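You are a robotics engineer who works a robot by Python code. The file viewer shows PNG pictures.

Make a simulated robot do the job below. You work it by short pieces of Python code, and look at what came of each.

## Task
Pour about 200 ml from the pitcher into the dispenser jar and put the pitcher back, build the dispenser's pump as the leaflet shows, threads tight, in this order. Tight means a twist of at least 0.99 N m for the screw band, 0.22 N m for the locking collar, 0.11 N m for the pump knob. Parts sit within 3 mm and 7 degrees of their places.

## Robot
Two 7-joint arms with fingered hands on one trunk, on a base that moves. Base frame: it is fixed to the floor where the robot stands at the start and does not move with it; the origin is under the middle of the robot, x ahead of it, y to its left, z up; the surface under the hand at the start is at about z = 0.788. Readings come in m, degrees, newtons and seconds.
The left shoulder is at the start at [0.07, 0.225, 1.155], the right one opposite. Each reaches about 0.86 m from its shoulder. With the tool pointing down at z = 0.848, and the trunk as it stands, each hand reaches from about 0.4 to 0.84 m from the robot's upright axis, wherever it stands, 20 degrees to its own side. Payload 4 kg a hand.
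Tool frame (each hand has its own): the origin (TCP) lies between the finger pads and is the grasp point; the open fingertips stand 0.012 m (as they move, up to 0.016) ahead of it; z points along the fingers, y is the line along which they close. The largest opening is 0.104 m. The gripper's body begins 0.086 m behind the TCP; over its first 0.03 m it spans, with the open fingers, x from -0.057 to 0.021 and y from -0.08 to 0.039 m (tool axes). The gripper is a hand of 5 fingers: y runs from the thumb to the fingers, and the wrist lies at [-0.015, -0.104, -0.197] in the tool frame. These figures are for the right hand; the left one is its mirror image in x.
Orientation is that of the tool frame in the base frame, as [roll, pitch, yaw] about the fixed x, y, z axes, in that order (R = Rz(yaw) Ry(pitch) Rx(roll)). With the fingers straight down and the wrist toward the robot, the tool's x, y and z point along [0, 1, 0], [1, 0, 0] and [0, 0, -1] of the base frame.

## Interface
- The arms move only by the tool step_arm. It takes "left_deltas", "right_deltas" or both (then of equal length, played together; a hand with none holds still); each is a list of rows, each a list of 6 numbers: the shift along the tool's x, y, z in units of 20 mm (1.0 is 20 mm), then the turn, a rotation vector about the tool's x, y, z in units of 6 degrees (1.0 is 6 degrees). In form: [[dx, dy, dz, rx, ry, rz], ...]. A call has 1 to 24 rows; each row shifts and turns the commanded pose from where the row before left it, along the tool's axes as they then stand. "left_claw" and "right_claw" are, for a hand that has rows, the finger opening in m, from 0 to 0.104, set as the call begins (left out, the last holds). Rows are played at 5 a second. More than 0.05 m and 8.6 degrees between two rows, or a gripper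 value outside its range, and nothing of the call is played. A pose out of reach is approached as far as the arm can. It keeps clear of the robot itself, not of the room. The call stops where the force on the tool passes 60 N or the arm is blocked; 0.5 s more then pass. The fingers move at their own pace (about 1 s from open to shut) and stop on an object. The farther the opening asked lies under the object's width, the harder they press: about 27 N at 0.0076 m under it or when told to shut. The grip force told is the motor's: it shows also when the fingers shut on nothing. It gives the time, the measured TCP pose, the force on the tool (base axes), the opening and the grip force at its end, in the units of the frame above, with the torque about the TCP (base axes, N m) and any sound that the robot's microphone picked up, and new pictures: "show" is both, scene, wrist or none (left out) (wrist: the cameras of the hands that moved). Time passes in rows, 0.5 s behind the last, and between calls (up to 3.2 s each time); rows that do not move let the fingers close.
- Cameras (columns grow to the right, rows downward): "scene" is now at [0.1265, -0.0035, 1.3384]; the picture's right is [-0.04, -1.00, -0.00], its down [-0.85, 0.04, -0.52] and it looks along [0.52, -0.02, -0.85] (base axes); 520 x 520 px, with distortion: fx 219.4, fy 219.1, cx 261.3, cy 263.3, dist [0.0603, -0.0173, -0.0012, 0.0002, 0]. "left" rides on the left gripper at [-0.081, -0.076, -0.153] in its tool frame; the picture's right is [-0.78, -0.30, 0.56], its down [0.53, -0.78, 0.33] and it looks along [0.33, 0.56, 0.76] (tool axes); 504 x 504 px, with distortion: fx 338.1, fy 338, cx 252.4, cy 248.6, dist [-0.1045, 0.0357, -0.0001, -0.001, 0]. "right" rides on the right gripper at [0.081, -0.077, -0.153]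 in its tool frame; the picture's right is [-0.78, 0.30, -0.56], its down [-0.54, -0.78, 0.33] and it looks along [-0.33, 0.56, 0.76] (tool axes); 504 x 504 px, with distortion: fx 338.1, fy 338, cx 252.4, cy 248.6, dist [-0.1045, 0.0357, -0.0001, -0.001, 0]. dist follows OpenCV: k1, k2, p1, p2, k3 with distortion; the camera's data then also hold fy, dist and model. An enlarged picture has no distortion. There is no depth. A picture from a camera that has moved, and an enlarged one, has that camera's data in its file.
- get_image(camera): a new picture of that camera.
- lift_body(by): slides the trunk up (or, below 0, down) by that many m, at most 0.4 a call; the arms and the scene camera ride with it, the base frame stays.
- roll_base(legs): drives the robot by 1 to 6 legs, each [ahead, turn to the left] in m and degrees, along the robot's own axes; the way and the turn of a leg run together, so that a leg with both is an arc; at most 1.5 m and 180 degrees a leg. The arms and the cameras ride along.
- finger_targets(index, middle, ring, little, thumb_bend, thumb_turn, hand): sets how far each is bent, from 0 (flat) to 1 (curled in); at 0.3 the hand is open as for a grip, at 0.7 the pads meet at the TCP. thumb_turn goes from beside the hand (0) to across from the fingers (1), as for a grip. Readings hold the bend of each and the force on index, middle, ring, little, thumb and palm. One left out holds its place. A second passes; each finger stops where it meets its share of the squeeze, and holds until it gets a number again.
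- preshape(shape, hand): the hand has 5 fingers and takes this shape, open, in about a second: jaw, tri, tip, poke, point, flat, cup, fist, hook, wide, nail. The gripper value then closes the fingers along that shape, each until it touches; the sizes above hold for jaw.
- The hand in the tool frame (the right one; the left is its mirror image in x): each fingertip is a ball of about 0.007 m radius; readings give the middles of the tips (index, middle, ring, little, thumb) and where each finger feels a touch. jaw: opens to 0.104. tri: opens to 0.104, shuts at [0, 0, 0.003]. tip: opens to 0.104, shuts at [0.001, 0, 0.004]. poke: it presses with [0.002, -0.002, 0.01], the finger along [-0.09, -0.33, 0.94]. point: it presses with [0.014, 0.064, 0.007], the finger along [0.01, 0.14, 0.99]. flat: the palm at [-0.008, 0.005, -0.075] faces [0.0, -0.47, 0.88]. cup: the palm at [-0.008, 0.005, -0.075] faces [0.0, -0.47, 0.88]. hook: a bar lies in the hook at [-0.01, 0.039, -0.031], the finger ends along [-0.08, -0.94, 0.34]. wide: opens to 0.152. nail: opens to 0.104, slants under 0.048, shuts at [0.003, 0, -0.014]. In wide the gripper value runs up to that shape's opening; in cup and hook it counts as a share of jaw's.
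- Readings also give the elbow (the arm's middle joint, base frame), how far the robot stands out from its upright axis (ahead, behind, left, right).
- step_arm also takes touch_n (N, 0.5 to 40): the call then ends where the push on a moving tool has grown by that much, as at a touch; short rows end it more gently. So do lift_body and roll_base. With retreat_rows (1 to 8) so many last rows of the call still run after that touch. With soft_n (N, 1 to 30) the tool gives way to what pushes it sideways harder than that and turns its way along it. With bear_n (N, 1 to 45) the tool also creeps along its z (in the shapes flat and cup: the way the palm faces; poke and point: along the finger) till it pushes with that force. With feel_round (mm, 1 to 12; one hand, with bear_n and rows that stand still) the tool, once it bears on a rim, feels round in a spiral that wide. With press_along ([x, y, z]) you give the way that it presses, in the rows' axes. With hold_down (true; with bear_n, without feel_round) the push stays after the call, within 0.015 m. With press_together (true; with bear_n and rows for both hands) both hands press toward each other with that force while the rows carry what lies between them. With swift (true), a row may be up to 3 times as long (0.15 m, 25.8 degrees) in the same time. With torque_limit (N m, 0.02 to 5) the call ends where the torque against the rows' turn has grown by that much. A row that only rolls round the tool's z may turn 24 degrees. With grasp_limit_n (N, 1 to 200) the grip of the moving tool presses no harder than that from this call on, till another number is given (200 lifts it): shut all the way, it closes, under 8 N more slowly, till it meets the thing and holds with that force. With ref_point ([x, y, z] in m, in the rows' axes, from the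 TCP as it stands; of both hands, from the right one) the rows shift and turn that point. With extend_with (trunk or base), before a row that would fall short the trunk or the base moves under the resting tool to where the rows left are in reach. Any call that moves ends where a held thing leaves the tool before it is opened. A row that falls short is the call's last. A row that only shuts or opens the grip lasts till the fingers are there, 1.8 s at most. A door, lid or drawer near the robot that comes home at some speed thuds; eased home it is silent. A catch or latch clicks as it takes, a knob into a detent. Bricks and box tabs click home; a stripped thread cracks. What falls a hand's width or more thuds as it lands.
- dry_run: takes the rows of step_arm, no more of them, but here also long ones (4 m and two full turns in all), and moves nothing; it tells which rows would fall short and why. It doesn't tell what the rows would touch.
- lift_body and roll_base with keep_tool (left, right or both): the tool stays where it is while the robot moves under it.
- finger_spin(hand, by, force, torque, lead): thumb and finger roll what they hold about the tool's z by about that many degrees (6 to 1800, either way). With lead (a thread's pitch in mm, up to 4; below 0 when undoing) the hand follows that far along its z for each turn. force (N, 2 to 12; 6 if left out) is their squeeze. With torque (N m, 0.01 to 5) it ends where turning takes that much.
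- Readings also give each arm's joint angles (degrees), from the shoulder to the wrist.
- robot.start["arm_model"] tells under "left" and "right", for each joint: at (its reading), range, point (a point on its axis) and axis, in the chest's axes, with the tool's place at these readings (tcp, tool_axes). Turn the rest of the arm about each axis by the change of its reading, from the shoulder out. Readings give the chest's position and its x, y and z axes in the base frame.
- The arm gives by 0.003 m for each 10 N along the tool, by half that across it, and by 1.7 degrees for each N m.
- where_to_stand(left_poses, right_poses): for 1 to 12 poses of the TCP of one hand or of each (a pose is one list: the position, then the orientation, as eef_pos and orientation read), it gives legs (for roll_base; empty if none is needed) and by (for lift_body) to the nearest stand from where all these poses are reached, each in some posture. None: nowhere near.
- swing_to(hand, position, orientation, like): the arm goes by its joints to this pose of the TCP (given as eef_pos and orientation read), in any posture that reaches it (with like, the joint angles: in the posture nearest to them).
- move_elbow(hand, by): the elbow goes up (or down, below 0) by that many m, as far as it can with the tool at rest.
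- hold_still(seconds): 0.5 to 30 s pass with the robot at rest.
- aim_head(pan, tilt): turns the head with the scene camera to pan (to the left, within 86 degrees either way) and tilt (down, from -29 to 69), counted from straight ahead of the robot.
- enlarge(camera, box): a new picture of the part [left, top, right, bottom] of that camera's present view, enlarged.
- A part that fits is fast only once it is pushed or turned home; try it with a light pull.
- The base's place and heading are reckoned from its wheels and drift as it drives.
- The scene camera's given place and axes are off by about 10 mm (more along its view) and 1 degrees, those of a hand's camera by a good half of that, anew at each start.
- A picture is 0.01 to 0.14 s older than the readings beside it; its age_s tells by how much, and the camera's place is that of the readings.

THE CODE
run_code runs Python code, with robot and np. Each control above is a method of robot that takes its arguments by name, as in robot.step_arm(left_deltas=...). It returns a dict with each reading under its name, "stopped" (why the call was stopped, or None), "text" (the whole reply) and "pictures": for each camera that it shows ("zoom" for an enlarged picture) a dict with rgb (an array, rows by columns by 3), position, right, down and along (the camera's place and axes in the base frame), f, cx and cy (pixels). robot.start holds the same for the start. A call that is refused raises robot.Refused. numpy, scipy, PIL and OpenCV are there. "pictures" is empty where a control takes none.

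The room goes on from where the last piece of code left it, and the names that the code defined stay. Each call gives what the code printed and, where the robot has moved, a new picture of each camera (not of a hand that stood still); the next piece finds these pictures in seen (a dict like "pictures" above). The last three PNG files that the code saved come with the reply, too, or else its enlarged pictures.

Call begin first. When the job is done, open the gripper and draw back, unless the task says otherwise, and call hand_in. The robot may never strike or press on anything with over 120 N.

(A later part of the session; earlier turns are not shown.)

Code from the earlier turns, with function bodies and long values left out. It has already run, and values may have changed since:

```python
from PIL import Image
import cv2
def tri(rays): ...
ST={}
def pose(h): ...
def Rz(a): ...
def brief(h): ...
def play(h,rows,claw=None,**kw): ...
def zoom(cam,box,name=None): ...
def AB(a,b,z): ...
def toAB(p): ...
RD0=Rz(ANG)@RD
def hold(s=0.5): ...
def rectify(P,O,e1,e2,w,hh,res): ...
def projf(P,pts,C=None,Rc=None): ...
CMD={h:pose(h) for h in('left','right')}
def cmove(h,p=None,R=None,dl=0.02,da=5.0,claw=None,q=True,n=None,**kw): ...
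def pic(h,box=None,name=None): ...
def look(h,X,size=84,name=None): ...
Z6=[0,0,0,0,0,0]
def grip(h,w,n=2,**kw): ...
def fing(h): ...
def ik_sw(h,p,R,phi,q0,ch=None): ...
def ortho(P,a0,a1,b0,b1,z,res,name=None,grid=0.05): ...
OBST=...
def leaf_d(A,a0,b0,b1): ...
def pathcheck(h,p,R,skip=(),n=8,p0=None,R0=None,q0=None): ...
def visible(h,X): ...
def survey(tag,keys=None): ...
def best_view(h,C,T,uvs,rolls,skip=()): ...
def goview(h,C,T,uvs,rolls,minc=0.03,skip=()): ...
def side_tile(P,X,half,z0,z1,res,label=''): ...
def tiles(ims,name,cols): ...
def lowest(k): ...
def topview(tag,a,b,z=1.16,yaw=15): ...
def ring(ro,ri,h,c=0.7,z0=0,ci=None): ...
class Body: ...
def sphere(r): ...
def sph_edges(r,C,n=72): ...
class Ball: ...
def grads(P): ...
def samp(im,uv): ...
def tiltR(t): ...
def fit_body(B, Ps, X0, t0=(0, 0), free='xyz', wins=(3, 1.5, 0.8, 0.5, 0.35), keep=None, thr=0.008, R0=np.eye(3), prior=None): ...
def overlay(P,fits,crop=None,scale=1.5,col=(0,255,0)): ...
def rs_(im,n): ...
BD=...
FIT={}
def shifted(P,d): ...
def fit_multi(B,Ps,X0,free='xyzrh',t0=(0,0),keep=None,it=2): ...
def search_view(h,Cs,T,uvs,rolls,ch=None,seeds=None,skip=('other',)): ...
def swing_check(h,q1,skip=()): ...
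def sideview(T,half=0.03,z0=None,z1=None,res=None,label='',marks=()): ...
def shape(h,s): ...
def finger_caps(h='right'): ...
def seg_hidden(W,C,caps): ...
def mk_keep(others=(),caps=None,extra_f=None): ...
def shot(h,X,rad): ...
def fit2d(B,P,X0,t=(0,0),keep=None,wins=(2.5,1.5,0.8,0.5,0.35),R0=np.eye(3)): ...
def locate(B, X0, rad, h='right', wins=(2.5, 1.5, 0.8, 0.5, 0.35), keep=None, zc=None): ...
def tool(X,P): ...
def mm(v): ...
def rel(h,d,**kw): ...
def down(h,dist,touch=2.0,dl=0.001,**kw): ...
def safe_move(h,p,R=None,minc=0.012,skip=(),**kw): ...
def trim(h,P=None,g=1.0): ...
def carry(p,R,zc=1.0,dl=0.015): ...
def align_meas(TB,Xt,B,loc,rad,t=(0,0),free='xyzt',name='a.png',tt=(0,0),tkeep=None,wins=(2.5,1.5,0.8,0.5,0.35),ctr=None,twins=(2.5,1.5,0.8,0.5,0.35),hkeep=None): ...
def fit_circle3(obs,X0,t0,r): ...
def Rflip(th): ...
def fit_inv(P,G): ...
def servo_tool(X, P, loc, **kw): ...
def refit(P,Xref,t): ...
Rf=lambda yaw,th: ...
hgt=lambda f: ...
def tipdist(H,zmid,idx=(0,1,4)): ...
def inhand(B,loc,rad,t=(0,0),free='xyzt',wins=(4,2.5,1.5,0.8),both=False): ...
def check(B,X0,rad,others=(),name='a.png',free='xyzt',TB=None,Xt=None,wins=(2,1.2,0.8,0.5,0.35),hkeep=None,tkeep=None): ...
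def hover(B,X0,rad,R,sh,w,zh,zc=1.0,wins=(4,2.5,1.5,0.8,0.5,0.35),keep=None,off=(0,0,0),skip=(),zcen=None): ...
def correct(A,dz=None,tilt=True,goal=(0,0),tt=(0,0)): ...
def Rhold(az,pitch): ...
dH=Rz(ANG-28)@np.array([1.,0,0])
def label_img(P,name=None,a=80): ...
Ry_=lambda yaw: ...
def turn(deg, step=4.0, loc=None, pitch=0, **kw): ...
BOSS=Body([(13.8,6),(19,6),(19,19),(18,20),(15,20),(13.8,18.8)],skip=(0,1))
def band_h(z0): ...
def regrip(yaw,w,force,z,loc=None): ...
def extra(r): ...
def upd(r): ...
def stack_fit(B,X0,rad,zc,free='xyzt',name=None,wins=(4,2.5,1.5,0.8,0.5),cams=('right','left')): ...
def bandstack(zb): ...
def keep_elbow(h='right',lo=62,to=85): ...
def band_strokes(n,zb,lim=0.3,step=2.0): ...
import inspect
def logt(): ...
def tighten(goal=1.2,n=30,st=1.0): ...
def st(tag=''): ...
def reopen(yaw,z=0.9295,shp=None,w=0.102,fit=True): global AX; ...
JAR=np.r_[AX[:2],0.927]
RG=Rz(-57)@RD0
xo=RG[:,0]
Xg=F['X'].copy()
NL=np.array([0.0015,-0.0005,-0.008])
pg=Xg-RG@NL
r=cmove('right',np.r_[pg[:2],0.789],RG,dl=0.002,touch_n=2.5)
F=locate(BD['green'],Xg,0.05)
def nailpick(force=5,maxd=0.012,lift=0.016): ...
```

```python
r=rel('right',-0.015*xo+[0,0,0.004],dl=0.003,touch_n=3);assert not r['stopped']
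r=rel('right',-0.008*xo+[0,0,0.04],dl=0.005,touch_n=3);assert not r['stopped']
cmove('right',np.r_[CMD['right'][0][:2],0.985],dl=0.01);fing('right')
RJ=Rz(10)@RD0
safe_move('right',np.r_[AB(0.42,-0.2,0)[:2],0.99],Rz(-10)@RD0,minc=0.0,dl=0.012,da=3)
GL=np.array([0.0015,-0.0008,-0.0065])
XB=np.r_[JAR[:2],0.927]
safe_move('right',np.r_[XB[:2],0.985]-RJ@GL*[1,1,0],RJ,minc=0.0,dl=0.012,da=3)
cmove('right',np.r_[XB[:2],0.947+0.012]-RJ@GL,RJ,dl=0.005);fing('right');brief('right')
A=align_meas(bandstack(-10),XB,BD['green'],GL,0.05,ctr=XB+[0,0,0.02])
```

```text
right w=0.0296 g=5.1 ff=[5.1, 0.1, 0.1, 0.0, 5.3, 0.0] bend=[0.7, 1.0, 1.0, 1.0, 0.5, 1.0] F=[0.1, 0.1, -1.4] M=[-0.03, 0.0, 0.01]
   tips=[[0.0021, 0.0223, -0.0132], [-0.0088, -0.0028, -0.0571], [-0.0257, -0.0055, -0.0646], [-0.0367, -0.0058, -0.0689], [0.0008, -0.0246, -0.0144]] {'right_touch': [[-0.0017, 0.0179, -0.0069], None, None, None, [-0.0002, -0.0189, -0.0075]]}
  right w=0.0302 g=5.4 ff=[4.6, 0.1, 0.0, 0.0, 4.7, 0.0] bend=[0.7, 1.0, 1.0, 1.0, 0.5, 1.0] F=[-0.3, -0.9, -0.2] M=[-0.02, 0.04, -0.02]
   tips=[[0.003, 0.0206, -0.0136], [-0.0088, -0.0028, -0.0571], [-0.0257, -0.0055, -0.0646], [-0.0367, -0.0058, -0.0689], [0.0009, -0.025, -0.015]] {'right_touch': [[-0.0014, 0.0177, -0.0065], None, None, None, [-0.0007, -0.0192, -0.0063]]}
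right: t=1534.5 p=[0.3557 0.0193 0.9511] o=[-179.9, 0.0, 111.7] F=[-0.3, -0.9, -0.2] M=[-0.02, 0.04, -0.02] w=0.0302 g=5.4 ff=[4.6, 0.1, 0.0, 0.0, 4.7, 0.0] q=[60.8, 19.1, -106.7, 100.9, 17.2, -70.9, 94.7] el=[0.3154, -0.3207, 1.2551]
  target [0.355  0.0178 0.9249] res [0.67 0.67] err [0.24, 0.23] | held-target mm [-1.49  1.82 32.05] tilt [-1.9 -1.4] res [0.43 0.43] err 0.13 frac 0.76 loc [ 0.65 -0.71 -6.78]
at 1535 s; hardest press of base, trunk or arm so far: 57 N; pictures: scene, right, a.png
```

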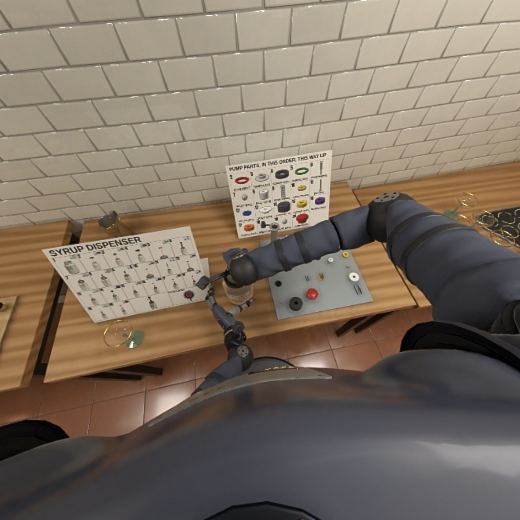

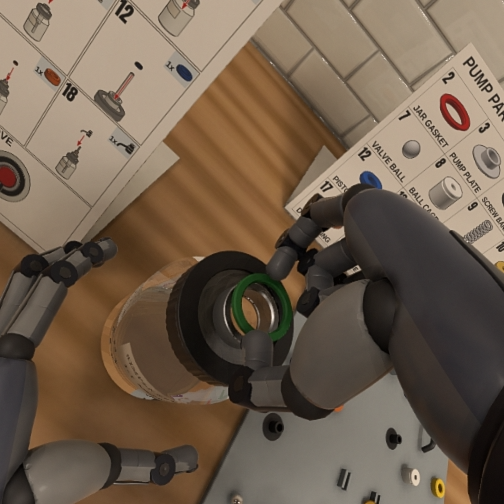

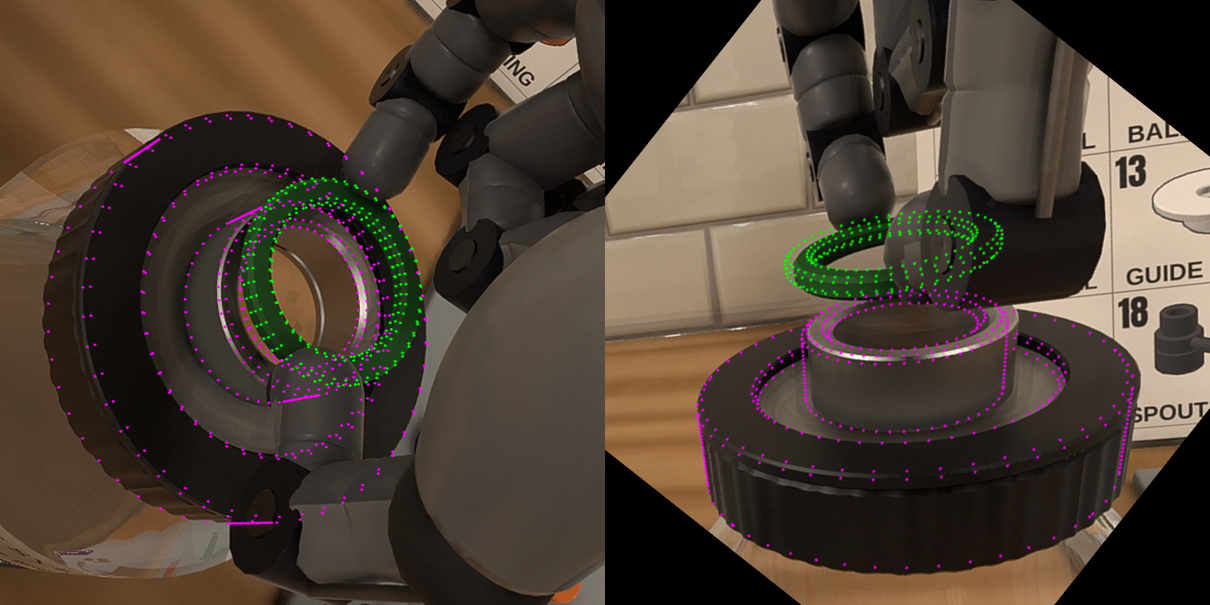

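```python
def upright(im,P,X):
    up=projf(P,X+[0,0,0.01])[0]-projf(P,X)[0];ang=np.degrees(np.arctan2(up[0],-up[1]))
    return cv2.warpAffine(im,cv2.getRotationMatrix2D((im.shape[1]/2,im.shape[0]/2),ang,1),im.shape[1::-1])
OFFL=np.array([-0.0006,-0.0015,-0.001])
def align2(TB,Xt,B,loc,rad,ctr,t=(0,0),free='xyzt',name='a.png',wins=(2.5,1.5,0.8,0.5,0.35),twins=(4,2.5,1.5,0.8,0.5),hkeep=None,tkeep=None,others=(),cams=('right','left'),Xh=None):
    hold();Ps=[shot(h,np.array(Xt)+[0,0,ctr],rad) for h in cams];Xt=np.array(Xt,float)
    if Xh is None: Xh=Ps[0]['tp']+Ps[0]['tR']@np.array(loc)
    H0=dict(B=B,X=Xh,R=tiltR(t));kp=mk_keep([H0]+list(others),extra_f=tkeep);G=[]
    for P in Ps:
        g=fit2d(TB,P,Xt+(OFFL if P['h']=='left' else 0),keep=kp,wins=twins);g=fit_body(TB,[P],g['X'],free='xyz',keep=kp,wins=(2,1.2,0.8,0.5,0.35));G.append(g)
    X=G[0]['X'];Qs=[shifted(P,X-g['X']) for P,g in zip(Ps,G)];T=dict(B=TB,X=X,R=np.eye(3))
    kp=mk_keep([T]+list(others),extra_f=hkeep)
    G2=[fit2d(B,Q,Xh,t,keep=kp,wins=wins) for Q in Qs]
    Xh2,res2=tri([(P['position'],(g['X']-P['position'])/np.linalg.norm(g['X']-P['position'])) for P,g in zip(Qs,G2)])
    H=fit_body(B,Qs,Xh2,t,free=free,wins=(1.2,0.8,0.5,0.35),keep=kp);H['T']=T;H['Qs']=Qs;H['d']=H['X']-X
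    H['loc']=tool(H['X'],Ps[0]);H['P']=Ps[0]
    print('  target',X,'L-R',mm(G[1]['X']-X),'err',[(round(g['err'],2),round(g['frac'],2)) for g in G],'| held-target mm',mm(H['d']),'tilt',np.degrees(H['t']).round(1),'res',mm(res2),'err %.2f frac %.2f'%(H['err'],H['frac']),'loc',mm(H['loc']))
    if name: tiles([overlay(Qs[0],[H,T],scale=1.3),upright(overlay(Qs[1],[H,T],scale=1.3),Qs[1],X)],name,2)
    return H
A=align2(bandstack(-10),XB,BD['green'],A['loc'],0.048,0.018)
```

```text
target [0.354  0.0191 0.9262] L-R [-2.38 -2.53  0.45] err [(0.18, 0.85), (0.21, 0.77)] | held-target mm [-1.03  1.01 30.97] tilt [-2.8 -0.5] res [0.08 0.08] err 0.09 frac 0.83 loc [ 0.87 -0.92 -7.1 ]
at 1535 s; hardest press of base, trunk or arm so far: 57 N; pictures: scene, a.png
```

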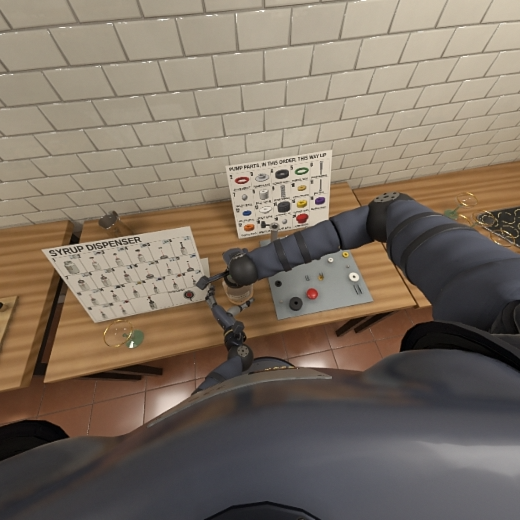

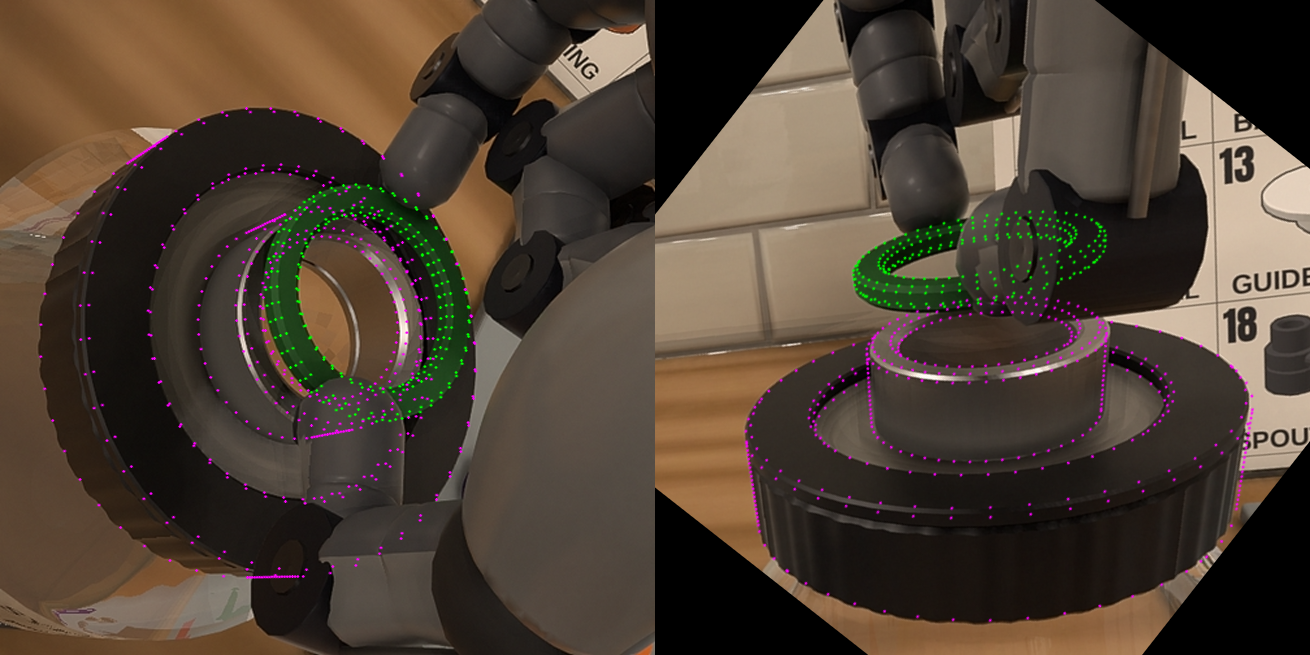

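```python
def align2(TB,Xt,B,loc,rad,ctr,t=(0,0),free='xyzt',name='a.png',wins=(2.5,1.5,0.8,0.5,0.35),twins=(4,2.5,1.5,0.8,0.5),hkeep=None,tkeep=None,others=(),cams=('right','left'),Xh=None,fine=None):
    hold();Ps=[shot(h,np.array(Xt)+[0,0,ctr],rad) for h in cams];Xt=np.array(Xt,float)
    if Xh is None: Xh=Ps[0]['tp']+Ps[0]['tR']@np.array(loc)
    H0=dict(B=B,X=Xh,R=tiltR(t));kp=mk_keep([H0]+list(others),extra_f=tkeep);G=[];df=[]
    for P in Ps:
        g=fit2d(TB,P,Xt+(OFFL if P['h']=='left' else 0),keep=kp,wins=twins);g=fit_body(TB,[P],g['X'],free='xyz',keep=kp,wins=(2,1.2,0.8,0.5,0.35))
        if fine is not None: g2=fit2d(fine,P,g['X'],keep=kp,wins=(1.0,0.7,0.5,0.35));df.append(mm(g2['X']-g['X']));g=g2
        G.append(g)
    X=G[0]['X'];Qs=[shifted(P,X-g['X']) for P,g in zip(Ps,G)];T=dict(B=TB if fine is None else fine,X=X,R=np.eye(3))
    kp=mk_keep([dict(B=TB,X=X,R=np.eye(3))]+list(others),extra_f=hkeep)
    G2=[fit2d(B,Q,Xh,t,keep=kp,wins=wins) for Q in Qs]
    Xh2,res2=tri([(P['position'],(g['X']-P['position'])/np.linalg.norm(g['X']-P['position'])) for P,g in zip(Qs,G2)])
    H=fit_body(B,Qs,Xh2,t,free=free,wins=(1.2,0.8,0.5,0.35),keep=kp);H['T']=T;H['Qs']=Qs;H['d']=H['X']-X
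    H['loc']=tool(H['X'],Ps[0]);H['P']=Ps[0]
    print('  target',X,'L-R',mm(G[1]['X']-X),'fine',df,'err',[(round(float(g['err']),2),round(float(g['frac']),2)) for g in G],'\n  held-target mm',mm(H['d']),'tilt',np.degrees(H['t']).round(1),'res',mm(res2),'err %.2f frac %.2f'%(H['err'],H['frac']),'loc',mm(H['loc']))
    if name: tiles([overlay(Qs[0],[H,T],scale=1.3),upright(overlay(Qs[1],[H,T],scale=1.3),Qs[1],X)],name,2)
    return H
OFFL=np.array([-0.002,-0.0022,0.0]);XB=A['T']['X'].copy();BS=bandstack(-10)
correct(A,dz=0.0225)
A=align2(BS,XB,BD['green'],A['loc'],0.045,0.014,fine=BOSS)
```

```text
target [0.3547 0.019  0.927 ] L-R [-1.91 -2.85 -0.55] fine [array([ 0.15, -0.08,  0.1 ]), array([ 0.12, -0.78,  0.07])] err [(0.21, 0.84), (0.13, 0.79)] 
  held-target mm [-0.38 -0.11 22.69] tilt [ 0.1 -0.2] res [0.24 0.24] err 0.11 frac 0.81 loc [ 0.92 -0.95 -7.19]
at 1537 s; hardest press of base, trunk or arm so far: 57 N; pictures: scene, right, a.png
```

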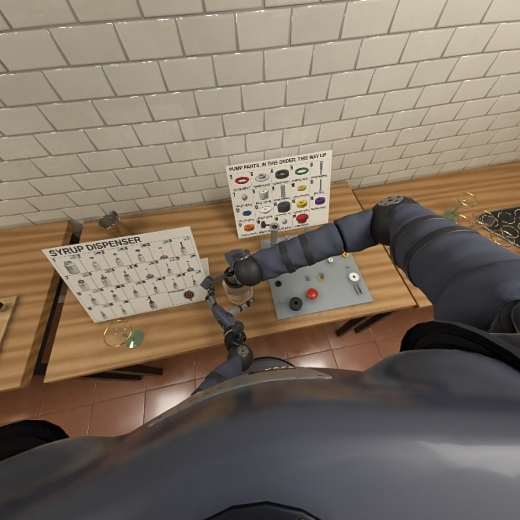

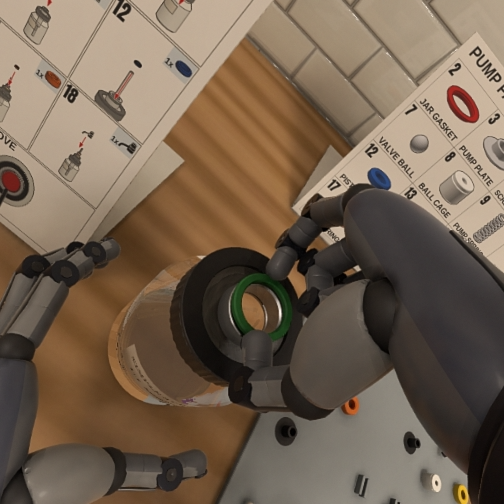

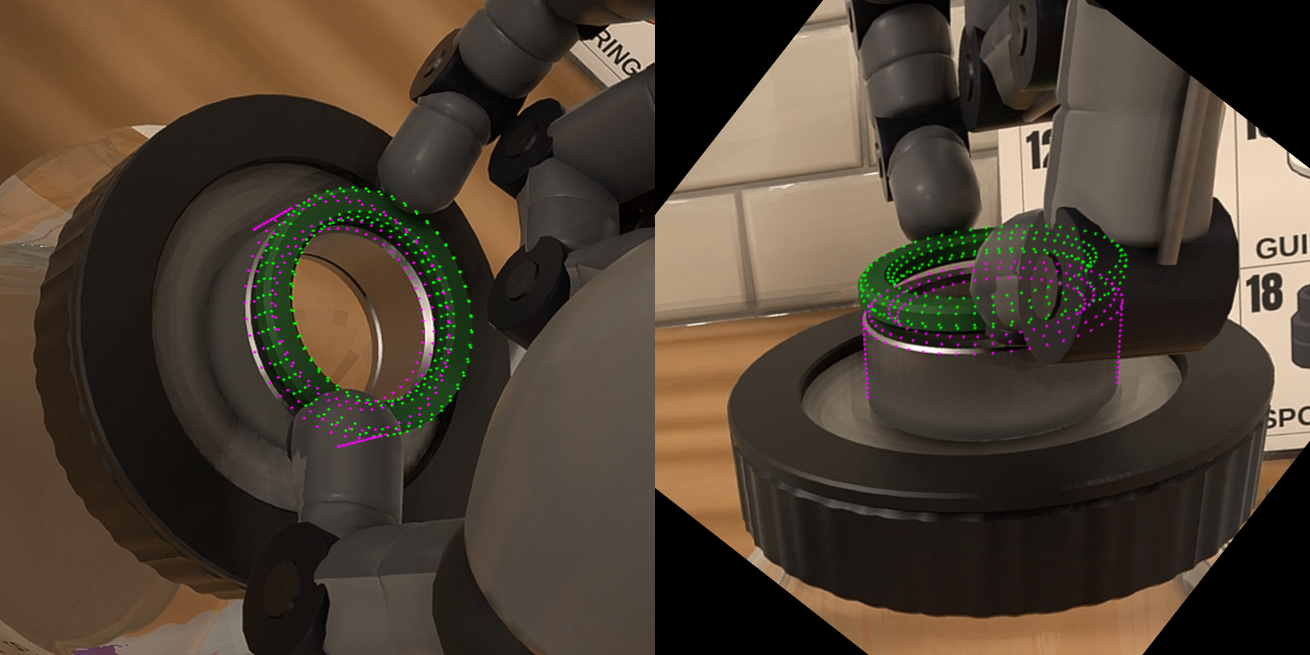

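```python
correct(A,tilt=False)
hit=down('right',0.005,touch=1.2,dl=0.0005);hold();fing('right');print(ST['right_mean force'])
grip('right',0.046,4)
rel('right',[0,0,0.025],dl=0.004)
hold();Ps=[shot(h,XB+[0,0,0.016],0.045) for h in ('right','left')]
def seatcheck(TB,Xt,B,dz,rad,ctr,fine=None,free='xyzt',name='a.png',**kw):
    return align2(TB,Xt,B,None,rad,ctr,Xh=np.array(Xt)+[0,0,dz],fine=fine,free=free,name=name,**kw)
A=seatcheck(BS,XB,BD['green'],0.020,0.045,0.014,fine=BOSS)
```

```text
['stopped in row 5 (right hand): the force on the tool changed by as much as was asked; the commanded pose now l']
  down: hit=True z=0.9398 F=[-0.5, 0.4, -0.6] ff=[5.9, 0.0, 0.0, 0.1, 5.8, 0.0]
  right w=0.0307 g=5.2 ff=[6.0, 0.0, 0.0, 0.1, 5.7, 0.1] bend=[0.7, 1.0, 1.0, 1.0, 0.5, 1.0] F=[-0.5, 0.6, 0.2] M=[-0.01, -0.02, -0.01]
   tips=[[0.0026, 0.0223, -0.013], [-0.0088, -0.0028, -0.0571], [-0.0257, -0.0055, -0.0646], [-0.0367, -0.0058, -0.0689], [0.0029, -0.0247, -0.0146]] {'right_touch': [[-0.0021, 0.0175, -0.0075], None, None, None, [-0.001, -0.0186, -0.0071]]}
[0.02, -0.27, 0.65]
  right w=0.0464 g=0.1 ff=[0.1, 0.1, 0.0, 0.0, 0.1, 0.0] bend=[0.61, 0.93, 0.95, 0.96, 0.39, 1.0] F=[-0.2, 0.1, 0.1] M=[-0.01, -0.01, -0.02]
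   tips=[[0.0007, 0.0304, -0.014], [-0.0088, -0.0041, -0.0473], [-0.0248, -0.0077, -0.0563], [-0.036, -0.0084, -0.0624], [0.0023, -0.0308, -0.0145]] {}
  target [0.3571 0.0184 0.927 ] L-R [-4.3  -2.28 -0.57] fine [array([1.56, 0.02, 0.8 ]), array([ 0.1 , -0.88,  0.01])] err [(0.18, 0.64), (0.09, 0.87)] 
  held-target mm [-0.82  0.6  19.18] tilt [-0.3 -0.6] res [0.33 0.33] err 0.14 frac 0.78 loc [ 0.38 -0.29 19.2 ]
at 1544 s; hardest press of base, trunk or arm so far: 57 N; pictures: scene, right, a.png
```

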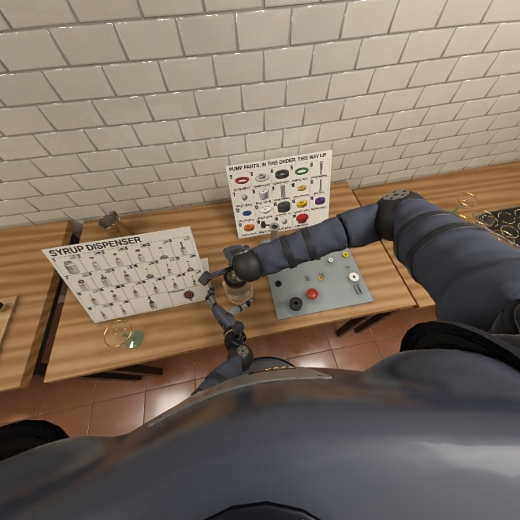

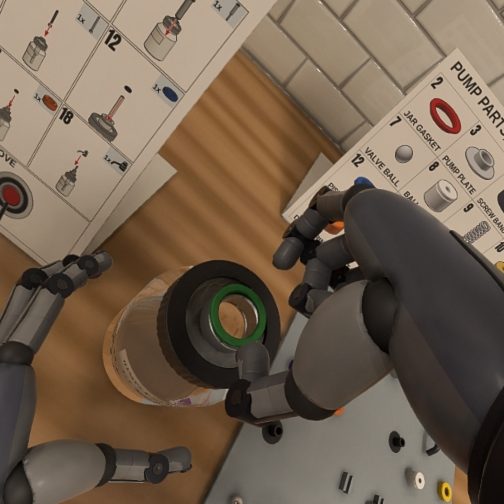

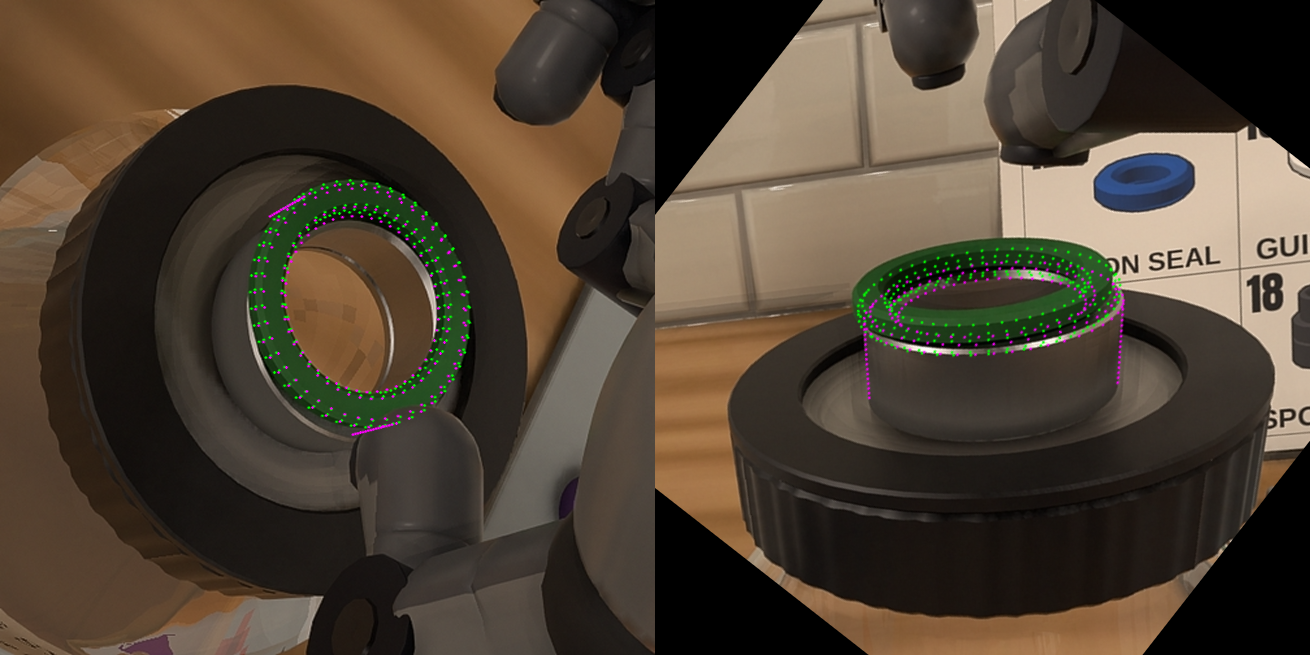

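```python
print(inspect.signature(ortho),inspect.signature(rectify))
Fs=stack_fit(BS,XB,0.05,0.01)
XR,XL=Fs[0]['X'],Fs[1]['X']
Pl=look('left',XL+[0,0,0.018],110);Pr=look('right',XR+[0,0,0.02],100)
a=side_tile(Pl,XL,0.026,XL[2]+0.003,XL[2]+0.033,0.00006)
kp=mk_keep()
for P,X in((Pr,XR),(Pl,XL)):
    P['caps']=finger_caps('right');grads(P)
    g=fit_body(BD['green'],[P],X+[0,0,0.020],free='xy',keep=kp,wins=(2,1.2,0.8,0.5,0.35)) if P is Pr else fit2d(BD['green'],P,X+[0,0.001,0.0205],keep=kp,wins=(2,1.2,0.8,0.5,0.35))
    print(P['h'],mm(g['X']-X),g['err'],g['frac'])
    if P is Pr: b=overlay(P,[g],scale=1.7)
tiles([a,b],'a.png',2)
```

```text
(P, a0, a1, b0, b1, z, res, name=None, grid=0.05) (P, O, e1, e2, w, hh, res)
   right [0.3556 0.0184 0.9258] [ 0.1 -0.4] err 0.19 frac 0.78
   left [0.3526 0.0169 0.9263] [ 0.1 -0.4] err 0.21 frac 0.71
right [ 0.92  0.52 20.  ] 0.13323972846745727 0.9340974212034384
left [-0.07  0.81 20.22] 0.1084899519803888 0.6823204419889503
at 1544 s; hardest press of base, trunk or arm so far: 57 N; pictures: scene, a.png
```

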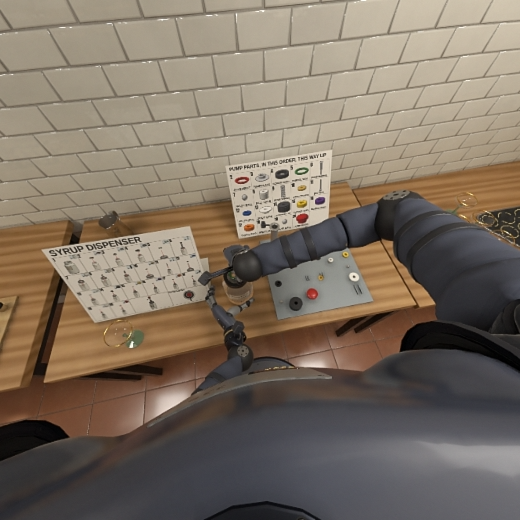

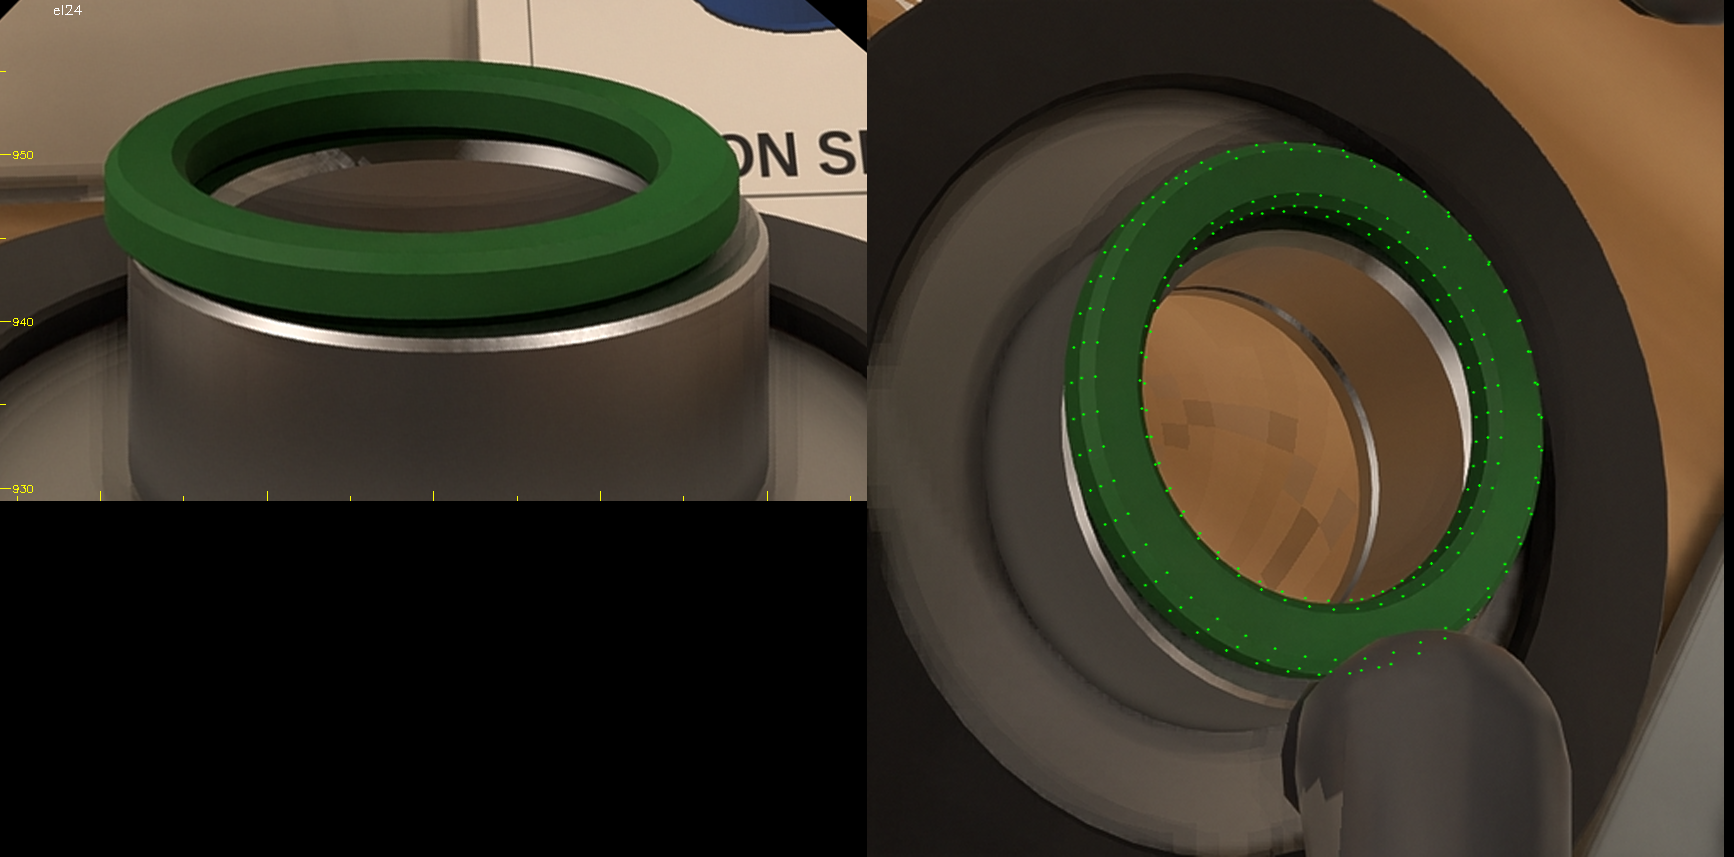

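```python
XB=np.array([0.3548,0.0185,0.9265]);OBST['jar']=(*toAB(XB)[:2],0.052,0.95)
cmove('right',np.r_[CMD['right'][0][:2],1.01],Ry_(10),dl=0.01)
shape('right','tri');play('right',[Z6]*2,claw=0.06)
Xb=np.array(FIT['barrel']['X']);RB=Ry_(10)
safe_move('right',np.r_[Xb[:2],1.0],RB)
cmove('right',np.r_[Xb[:2],0.975],RB,dl=0.008);hold();brief('right')
FL=Body([(10.7,-20),(13.4,-20),(13.4,-4),(19,-4),(19,0),(12,0),(10.7,-1.5)],skip=(0,))
P=shot('right',np.r_[Xb[:2],0.945],0.03);kp=mk_keep()
g=fit2d(FL,P,np.r_[Xb[:2],0.950],keep=kp,wins=(4,2.5,1.5,0.8,0.5));g=fit_body(FL,[P],g['X'],free='xyz',keep=kp,wins=(1.2,0.8,0.5,0.35))
print(g['X'],g['err'],g['frac'],mm(tool(g['X'],P)));Image.fromarray(overlay(P,[g])).save('a.png')
BAR=Body([(0,0),(6,0),(6,60),(11,60),(13.4,65),(13.4,155),(19,155),(19,159),(12,159),(10.7,157.5),(10.7,100),(0,100)])
P2=pic('right');P2['caps']=finger_caps('right');grads(P2)
g2=fit_body(BAR,[P2],g['X']-[0,0,0.159],free='xyt',keep=mk_keep(extra_f=lambda W,L,P:W[:,2]>0.836),wins=(2.5,1.5,0.8,0.5));print(g2['X'],np.degrees(g2['t']),g2['err'],g2['frac'])
Image.fromarray(overlay(P2,[g2],scale=2)).save('b.png')
for z in (1.13,):
    for sw in (60,75,90):
        q,e=ik_sw('right',np.r_[XB[:2],z],RB,sw,ST['right_joint angles']);print(sw,q.round(),e)
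```

```text
right: t=1553.9 p=[ 0.5472 -0.1145  0.9756] o=[178.7, 0.2, 112.0] F=[0.2, 0.2, -0.1] M=[-0.01, -0.01, -0.03] w=0.0603 g=0.0 ff=[0.1, 0.0, 0.0, 0.0, 0.0, 0.0] q=[70.6, 35.8, -105.2, 83.9, 34.4, -40.8, 70.3] el=[0.3193, -0.4077, 1.3162]
[ 0.5478 -0.1188  0.9492] 0.09621715827410718 0.9436619718309859 [-4.04 -1.37 26.05]
[ 0.5464 -0.1175  0.7902] [0.364  0.4617] 0.25336203978187 0.8961038961038961
60 [ 55.  20. -73. 120.  24. -99.  71.] 5.179982282168841e-16
75 [ 68.  23. -86. 120.  32. -92.  83.] 4.773598327716247e-16
90 [ 82.  22. -99. 120.  39. -85.  94.] 3.2592629896595647e-16
at 1554 s; hardest press of base, trunk or arm so far: 57 N; pictures: scene, right, a.png, b.png
```

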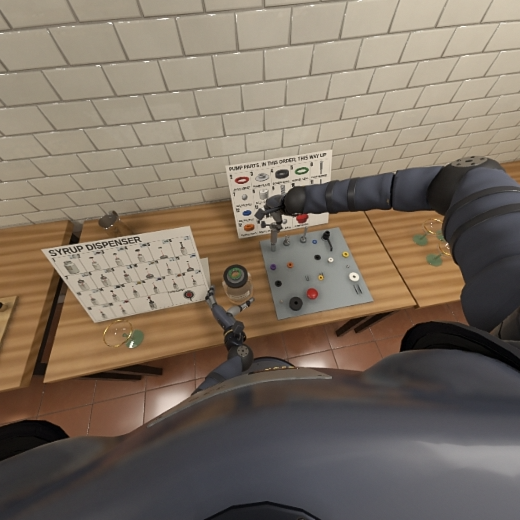

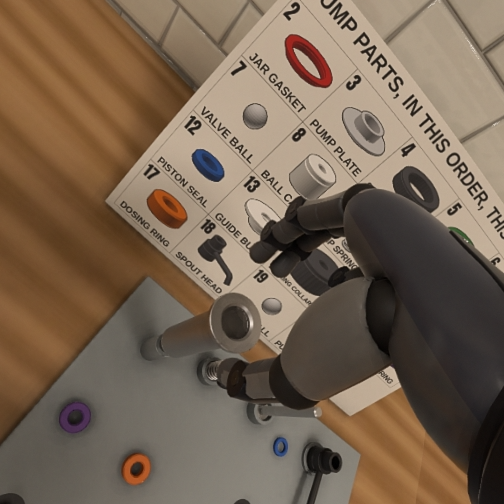

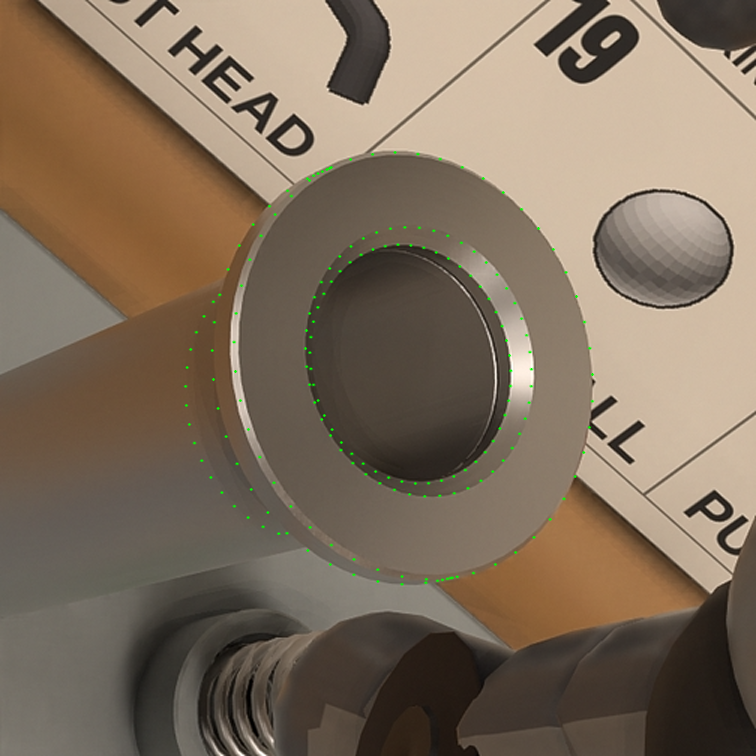

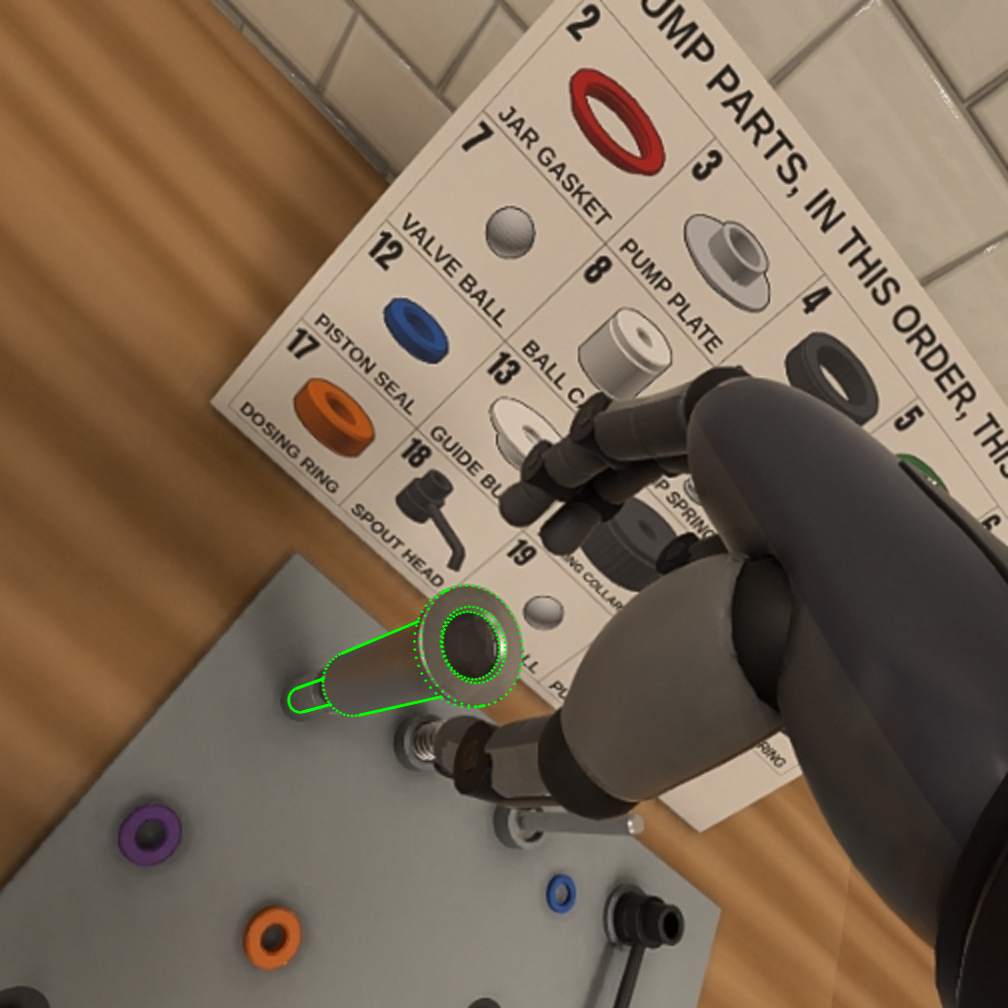

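```python
trim('right',P,0.9);Xf=g['X'].copy()
FLOC=np.array([0,-0.002,0.0008])
cmove('right',Xf+[0,0,0.008]-RB@FLOC,RB,dl=0.004);hold()
P=shot('right',Xf-[0,0,0.003],0.03);g=fit2d(FL,P,Xf,keep=kp,wins=(2.5,1.5,0.8,0.5));g=fit_body(FL,[P],g['X'],free='xyz',keep=kp,wins=(1.2,0.8,0.5,0.35));print(mm(tool(g['X'],P)),g['err'],g['frac'])
servo_tool(g['X'],P,FLOC,dl=0.002)
grip('right',0.0,8,grasp_limit_n=10);hold();fing('right');print(ST['right_mean force'])
rel('right',[0,0,0.008],dl=0.002);hold();fing('right');print(ST['right_mean force'])
P=shot('right',Xf+[0,0,0.005],0.035);g=fit2d(FL,P,P['tp']+P['tR']@FLOC,keep=kp,wins=(2.5,1.5,0.8,0.5));g=fit_body(FL,[P],g['X'],free='xyz',keep=kp,wins=(1.2,0.8,0.5,0.35));print(mm(tool(g['X'],P)),g['err'],g['frac'])
Image.fromarray(overlay(P,[g])).save('a.png')
```

```text
[-1.22 -1.53 10.68] 0.11000152526806059 0.9055944055944056
  right w=0.0228 g=10.6 ff=[6.0, 2.1, 0.0, 0.0, 7.8, 0.1] bend=[0.62, 0.66, 1.0, 1.0, 0.6, 1.0] F=[0.5, -0.2, -0.6] M=[-0.02, -0.03, 0.0]
   tips=[[0.0088, 0.0186, 0.0044], [-0.0089, 0.0139, 0.0026], [-0.0258, -0.006, -0.0646], [-0.0351, -0.0066, -0.0698], [-0.0001, -0.0194, 0.0012]] {'right_touch': [[0.009, 0.0167, -0.0036], [-0.0056, 0.0111, 0.0014], None, None, [0.0007, -0.017, -0.0071]]}
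  right w=0.0226 g=10.2 ff=[6.1, 2.2, 0.0, 0.0, 7.7, 0.0] bend=[0.62, 0.66, 1.0, 1.0, 0.6, 1.0] F=[0.3, -0.3, 0.4] M=[0.01, -0.07, -0.03]
   tips=[[0.0088, 0.0186, 0.0044], [-0.0089, 0.0139, 0.0026], [-0.0257, -0.0046, -0.0663], [-0.0374, -0.0063, -0.071], [-0.0001, -0.0194, 0.0012]] {'right_touch': [[0.0089, 0.0171, -0.0042], [-0.0048, 0.0117, 0.0012], None, None, [0.0011, -0.0173, -0.0071]]}
[0.34, -0.03, -0.02]
  right w=0.021 g=10.2 ff=[6.3, 1.8, 0.1, 0.1, 7.8, 0.1] bend=[0.62, 0.66, 1.0, 1.0, 0.61, 1.0] F=[-0.1, -0.2, -1.2] M=[0.02, -0.01, 0.01]
   tips=[[0.0088, 0.0186, 0.0044], [-0.0089, 0.0139, 0.0026], [-0.0257, -0.0046, -0.0663], [-0.0374, -0.0063, -0.071], [0.0005, -0.0195, 0.0031]] {'right_touch': [[0.0097, 0.0163, -0.0036], [-0.0037, 0.0113, 0.0021], None, None, [0.002, -0.0169, -0.007]]}
[-0.21, 0.03, -0.84]
[ 1.7  -4.5  -5.24] 0.14241419190213916 0.336283185840708
at 1562 s; hardest press of base, trunk or arm so far: 57 N; pictures: scene, right, a.png
```

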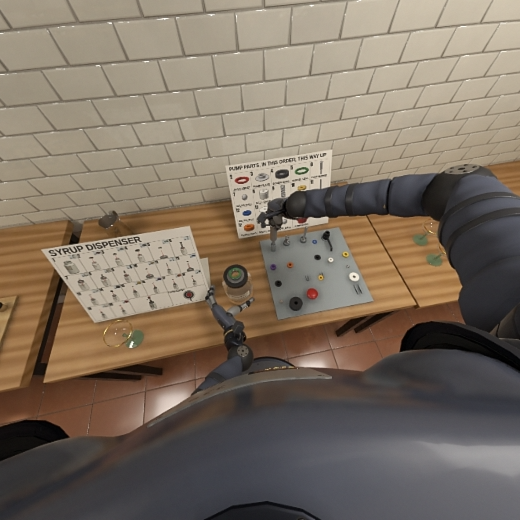

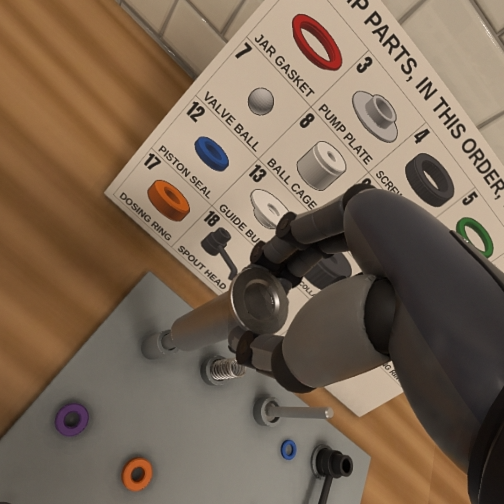

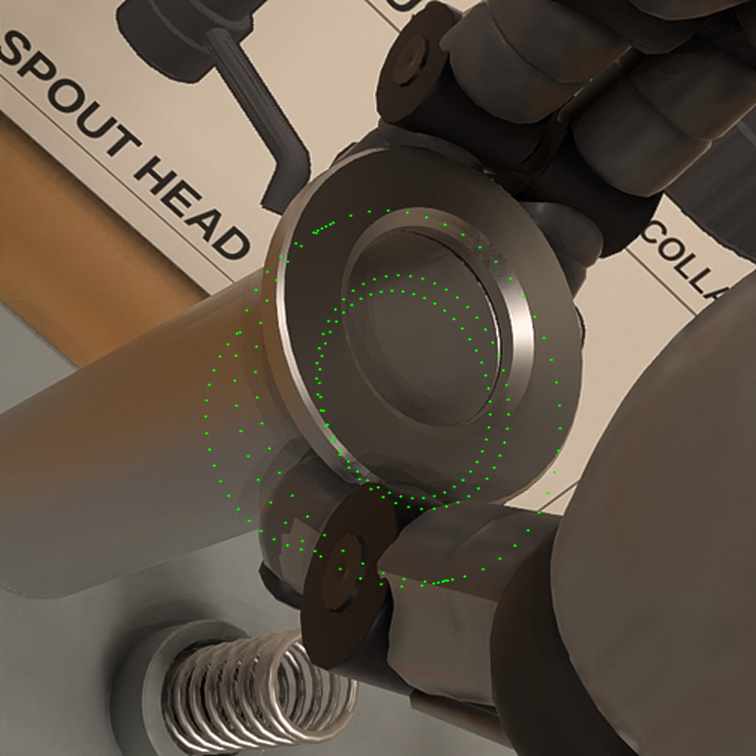

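```python
r=rel('right',[0,0,0.05],dl=0.004,touch_n=3);assert not r['stopped']
hold();fing('right');print(ST['right_mean force'])
FLOC=np.array([0.0005,0.0,-0.009])
P=shot('right',pose('right')[0]+pose('right')[1]@FLOC,0.035);g=fit2d(FL,P,P['tp']+P['tR']@FLOC,keep=kp,wins=(5,4,2.5,1.5,0.8,0.5));g=fit_body(FL,[P],g['X'],free='xyz',keep=kp,wins=(1.2,0.8,0.5,0.35));print(mm(tool(g['X'],P)),g['err'],g['frac'])
a=overlay(P,[g]);FLOC=tool(g['X'],P)
BART=Body([(0,-159),(6,-159),(6,-99),(11,-99),(13.4,-94),(13.4,-4),(19,-4),(19,0),(12,0),(10.7,-1.5),(10.7,-59),(0,-59)])
P2=shot('right',g['X']-[0,0,0.06],0.07)
g2=fit_body(BART,[P2],g['X'],free='xyt',keep=kp,wins=(6,4,2.5,1.5,0.8,0.5));print(g2['X'],np.degrees(g2['t']),g2['err'],g2['frac'])
tiles([a,overlay(P2,[g2])],'a.png',2)
```

```text
right w=0.0218 g=10.4 ff=[7.2, 1.4, 0.1, 0.1, 7.6, 0.0] bend=[0.63, 0.66, 1.0, 1.0, 0.61, 1.0] F=[-0.2, 0.3, -1.8] M=[0.01, -0.01, 0.03]
   tips=[[0.0089, 0.0162, 0.0027], [-0.0089, 0.0139, 0.0026], [-0.0257, -0.0046, -0.0663], [-0.0374, -0.0063, -0.071], [0.0, -0.0177, 0.0023]] {'right_touch': [[0.0091, 0.0177, -0.0031], [-0.0042, 0.0108, 0.0022], None, None, [0.0012, -0.0166, -0.0064]]}
[-0.21, 0.22, -1.04]
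[ 1.18  3.9  -6.29] 0.15076031179652521 0.9106382978723404
[ 0.5522 -0.1165  1.0114] [0.9707 4.6911] 0.14020422958725548 0.8778761061946903
at 1566 s; hardest press of base, trunk or arm so far: 57 N; pictures: scene, right, a.png
```

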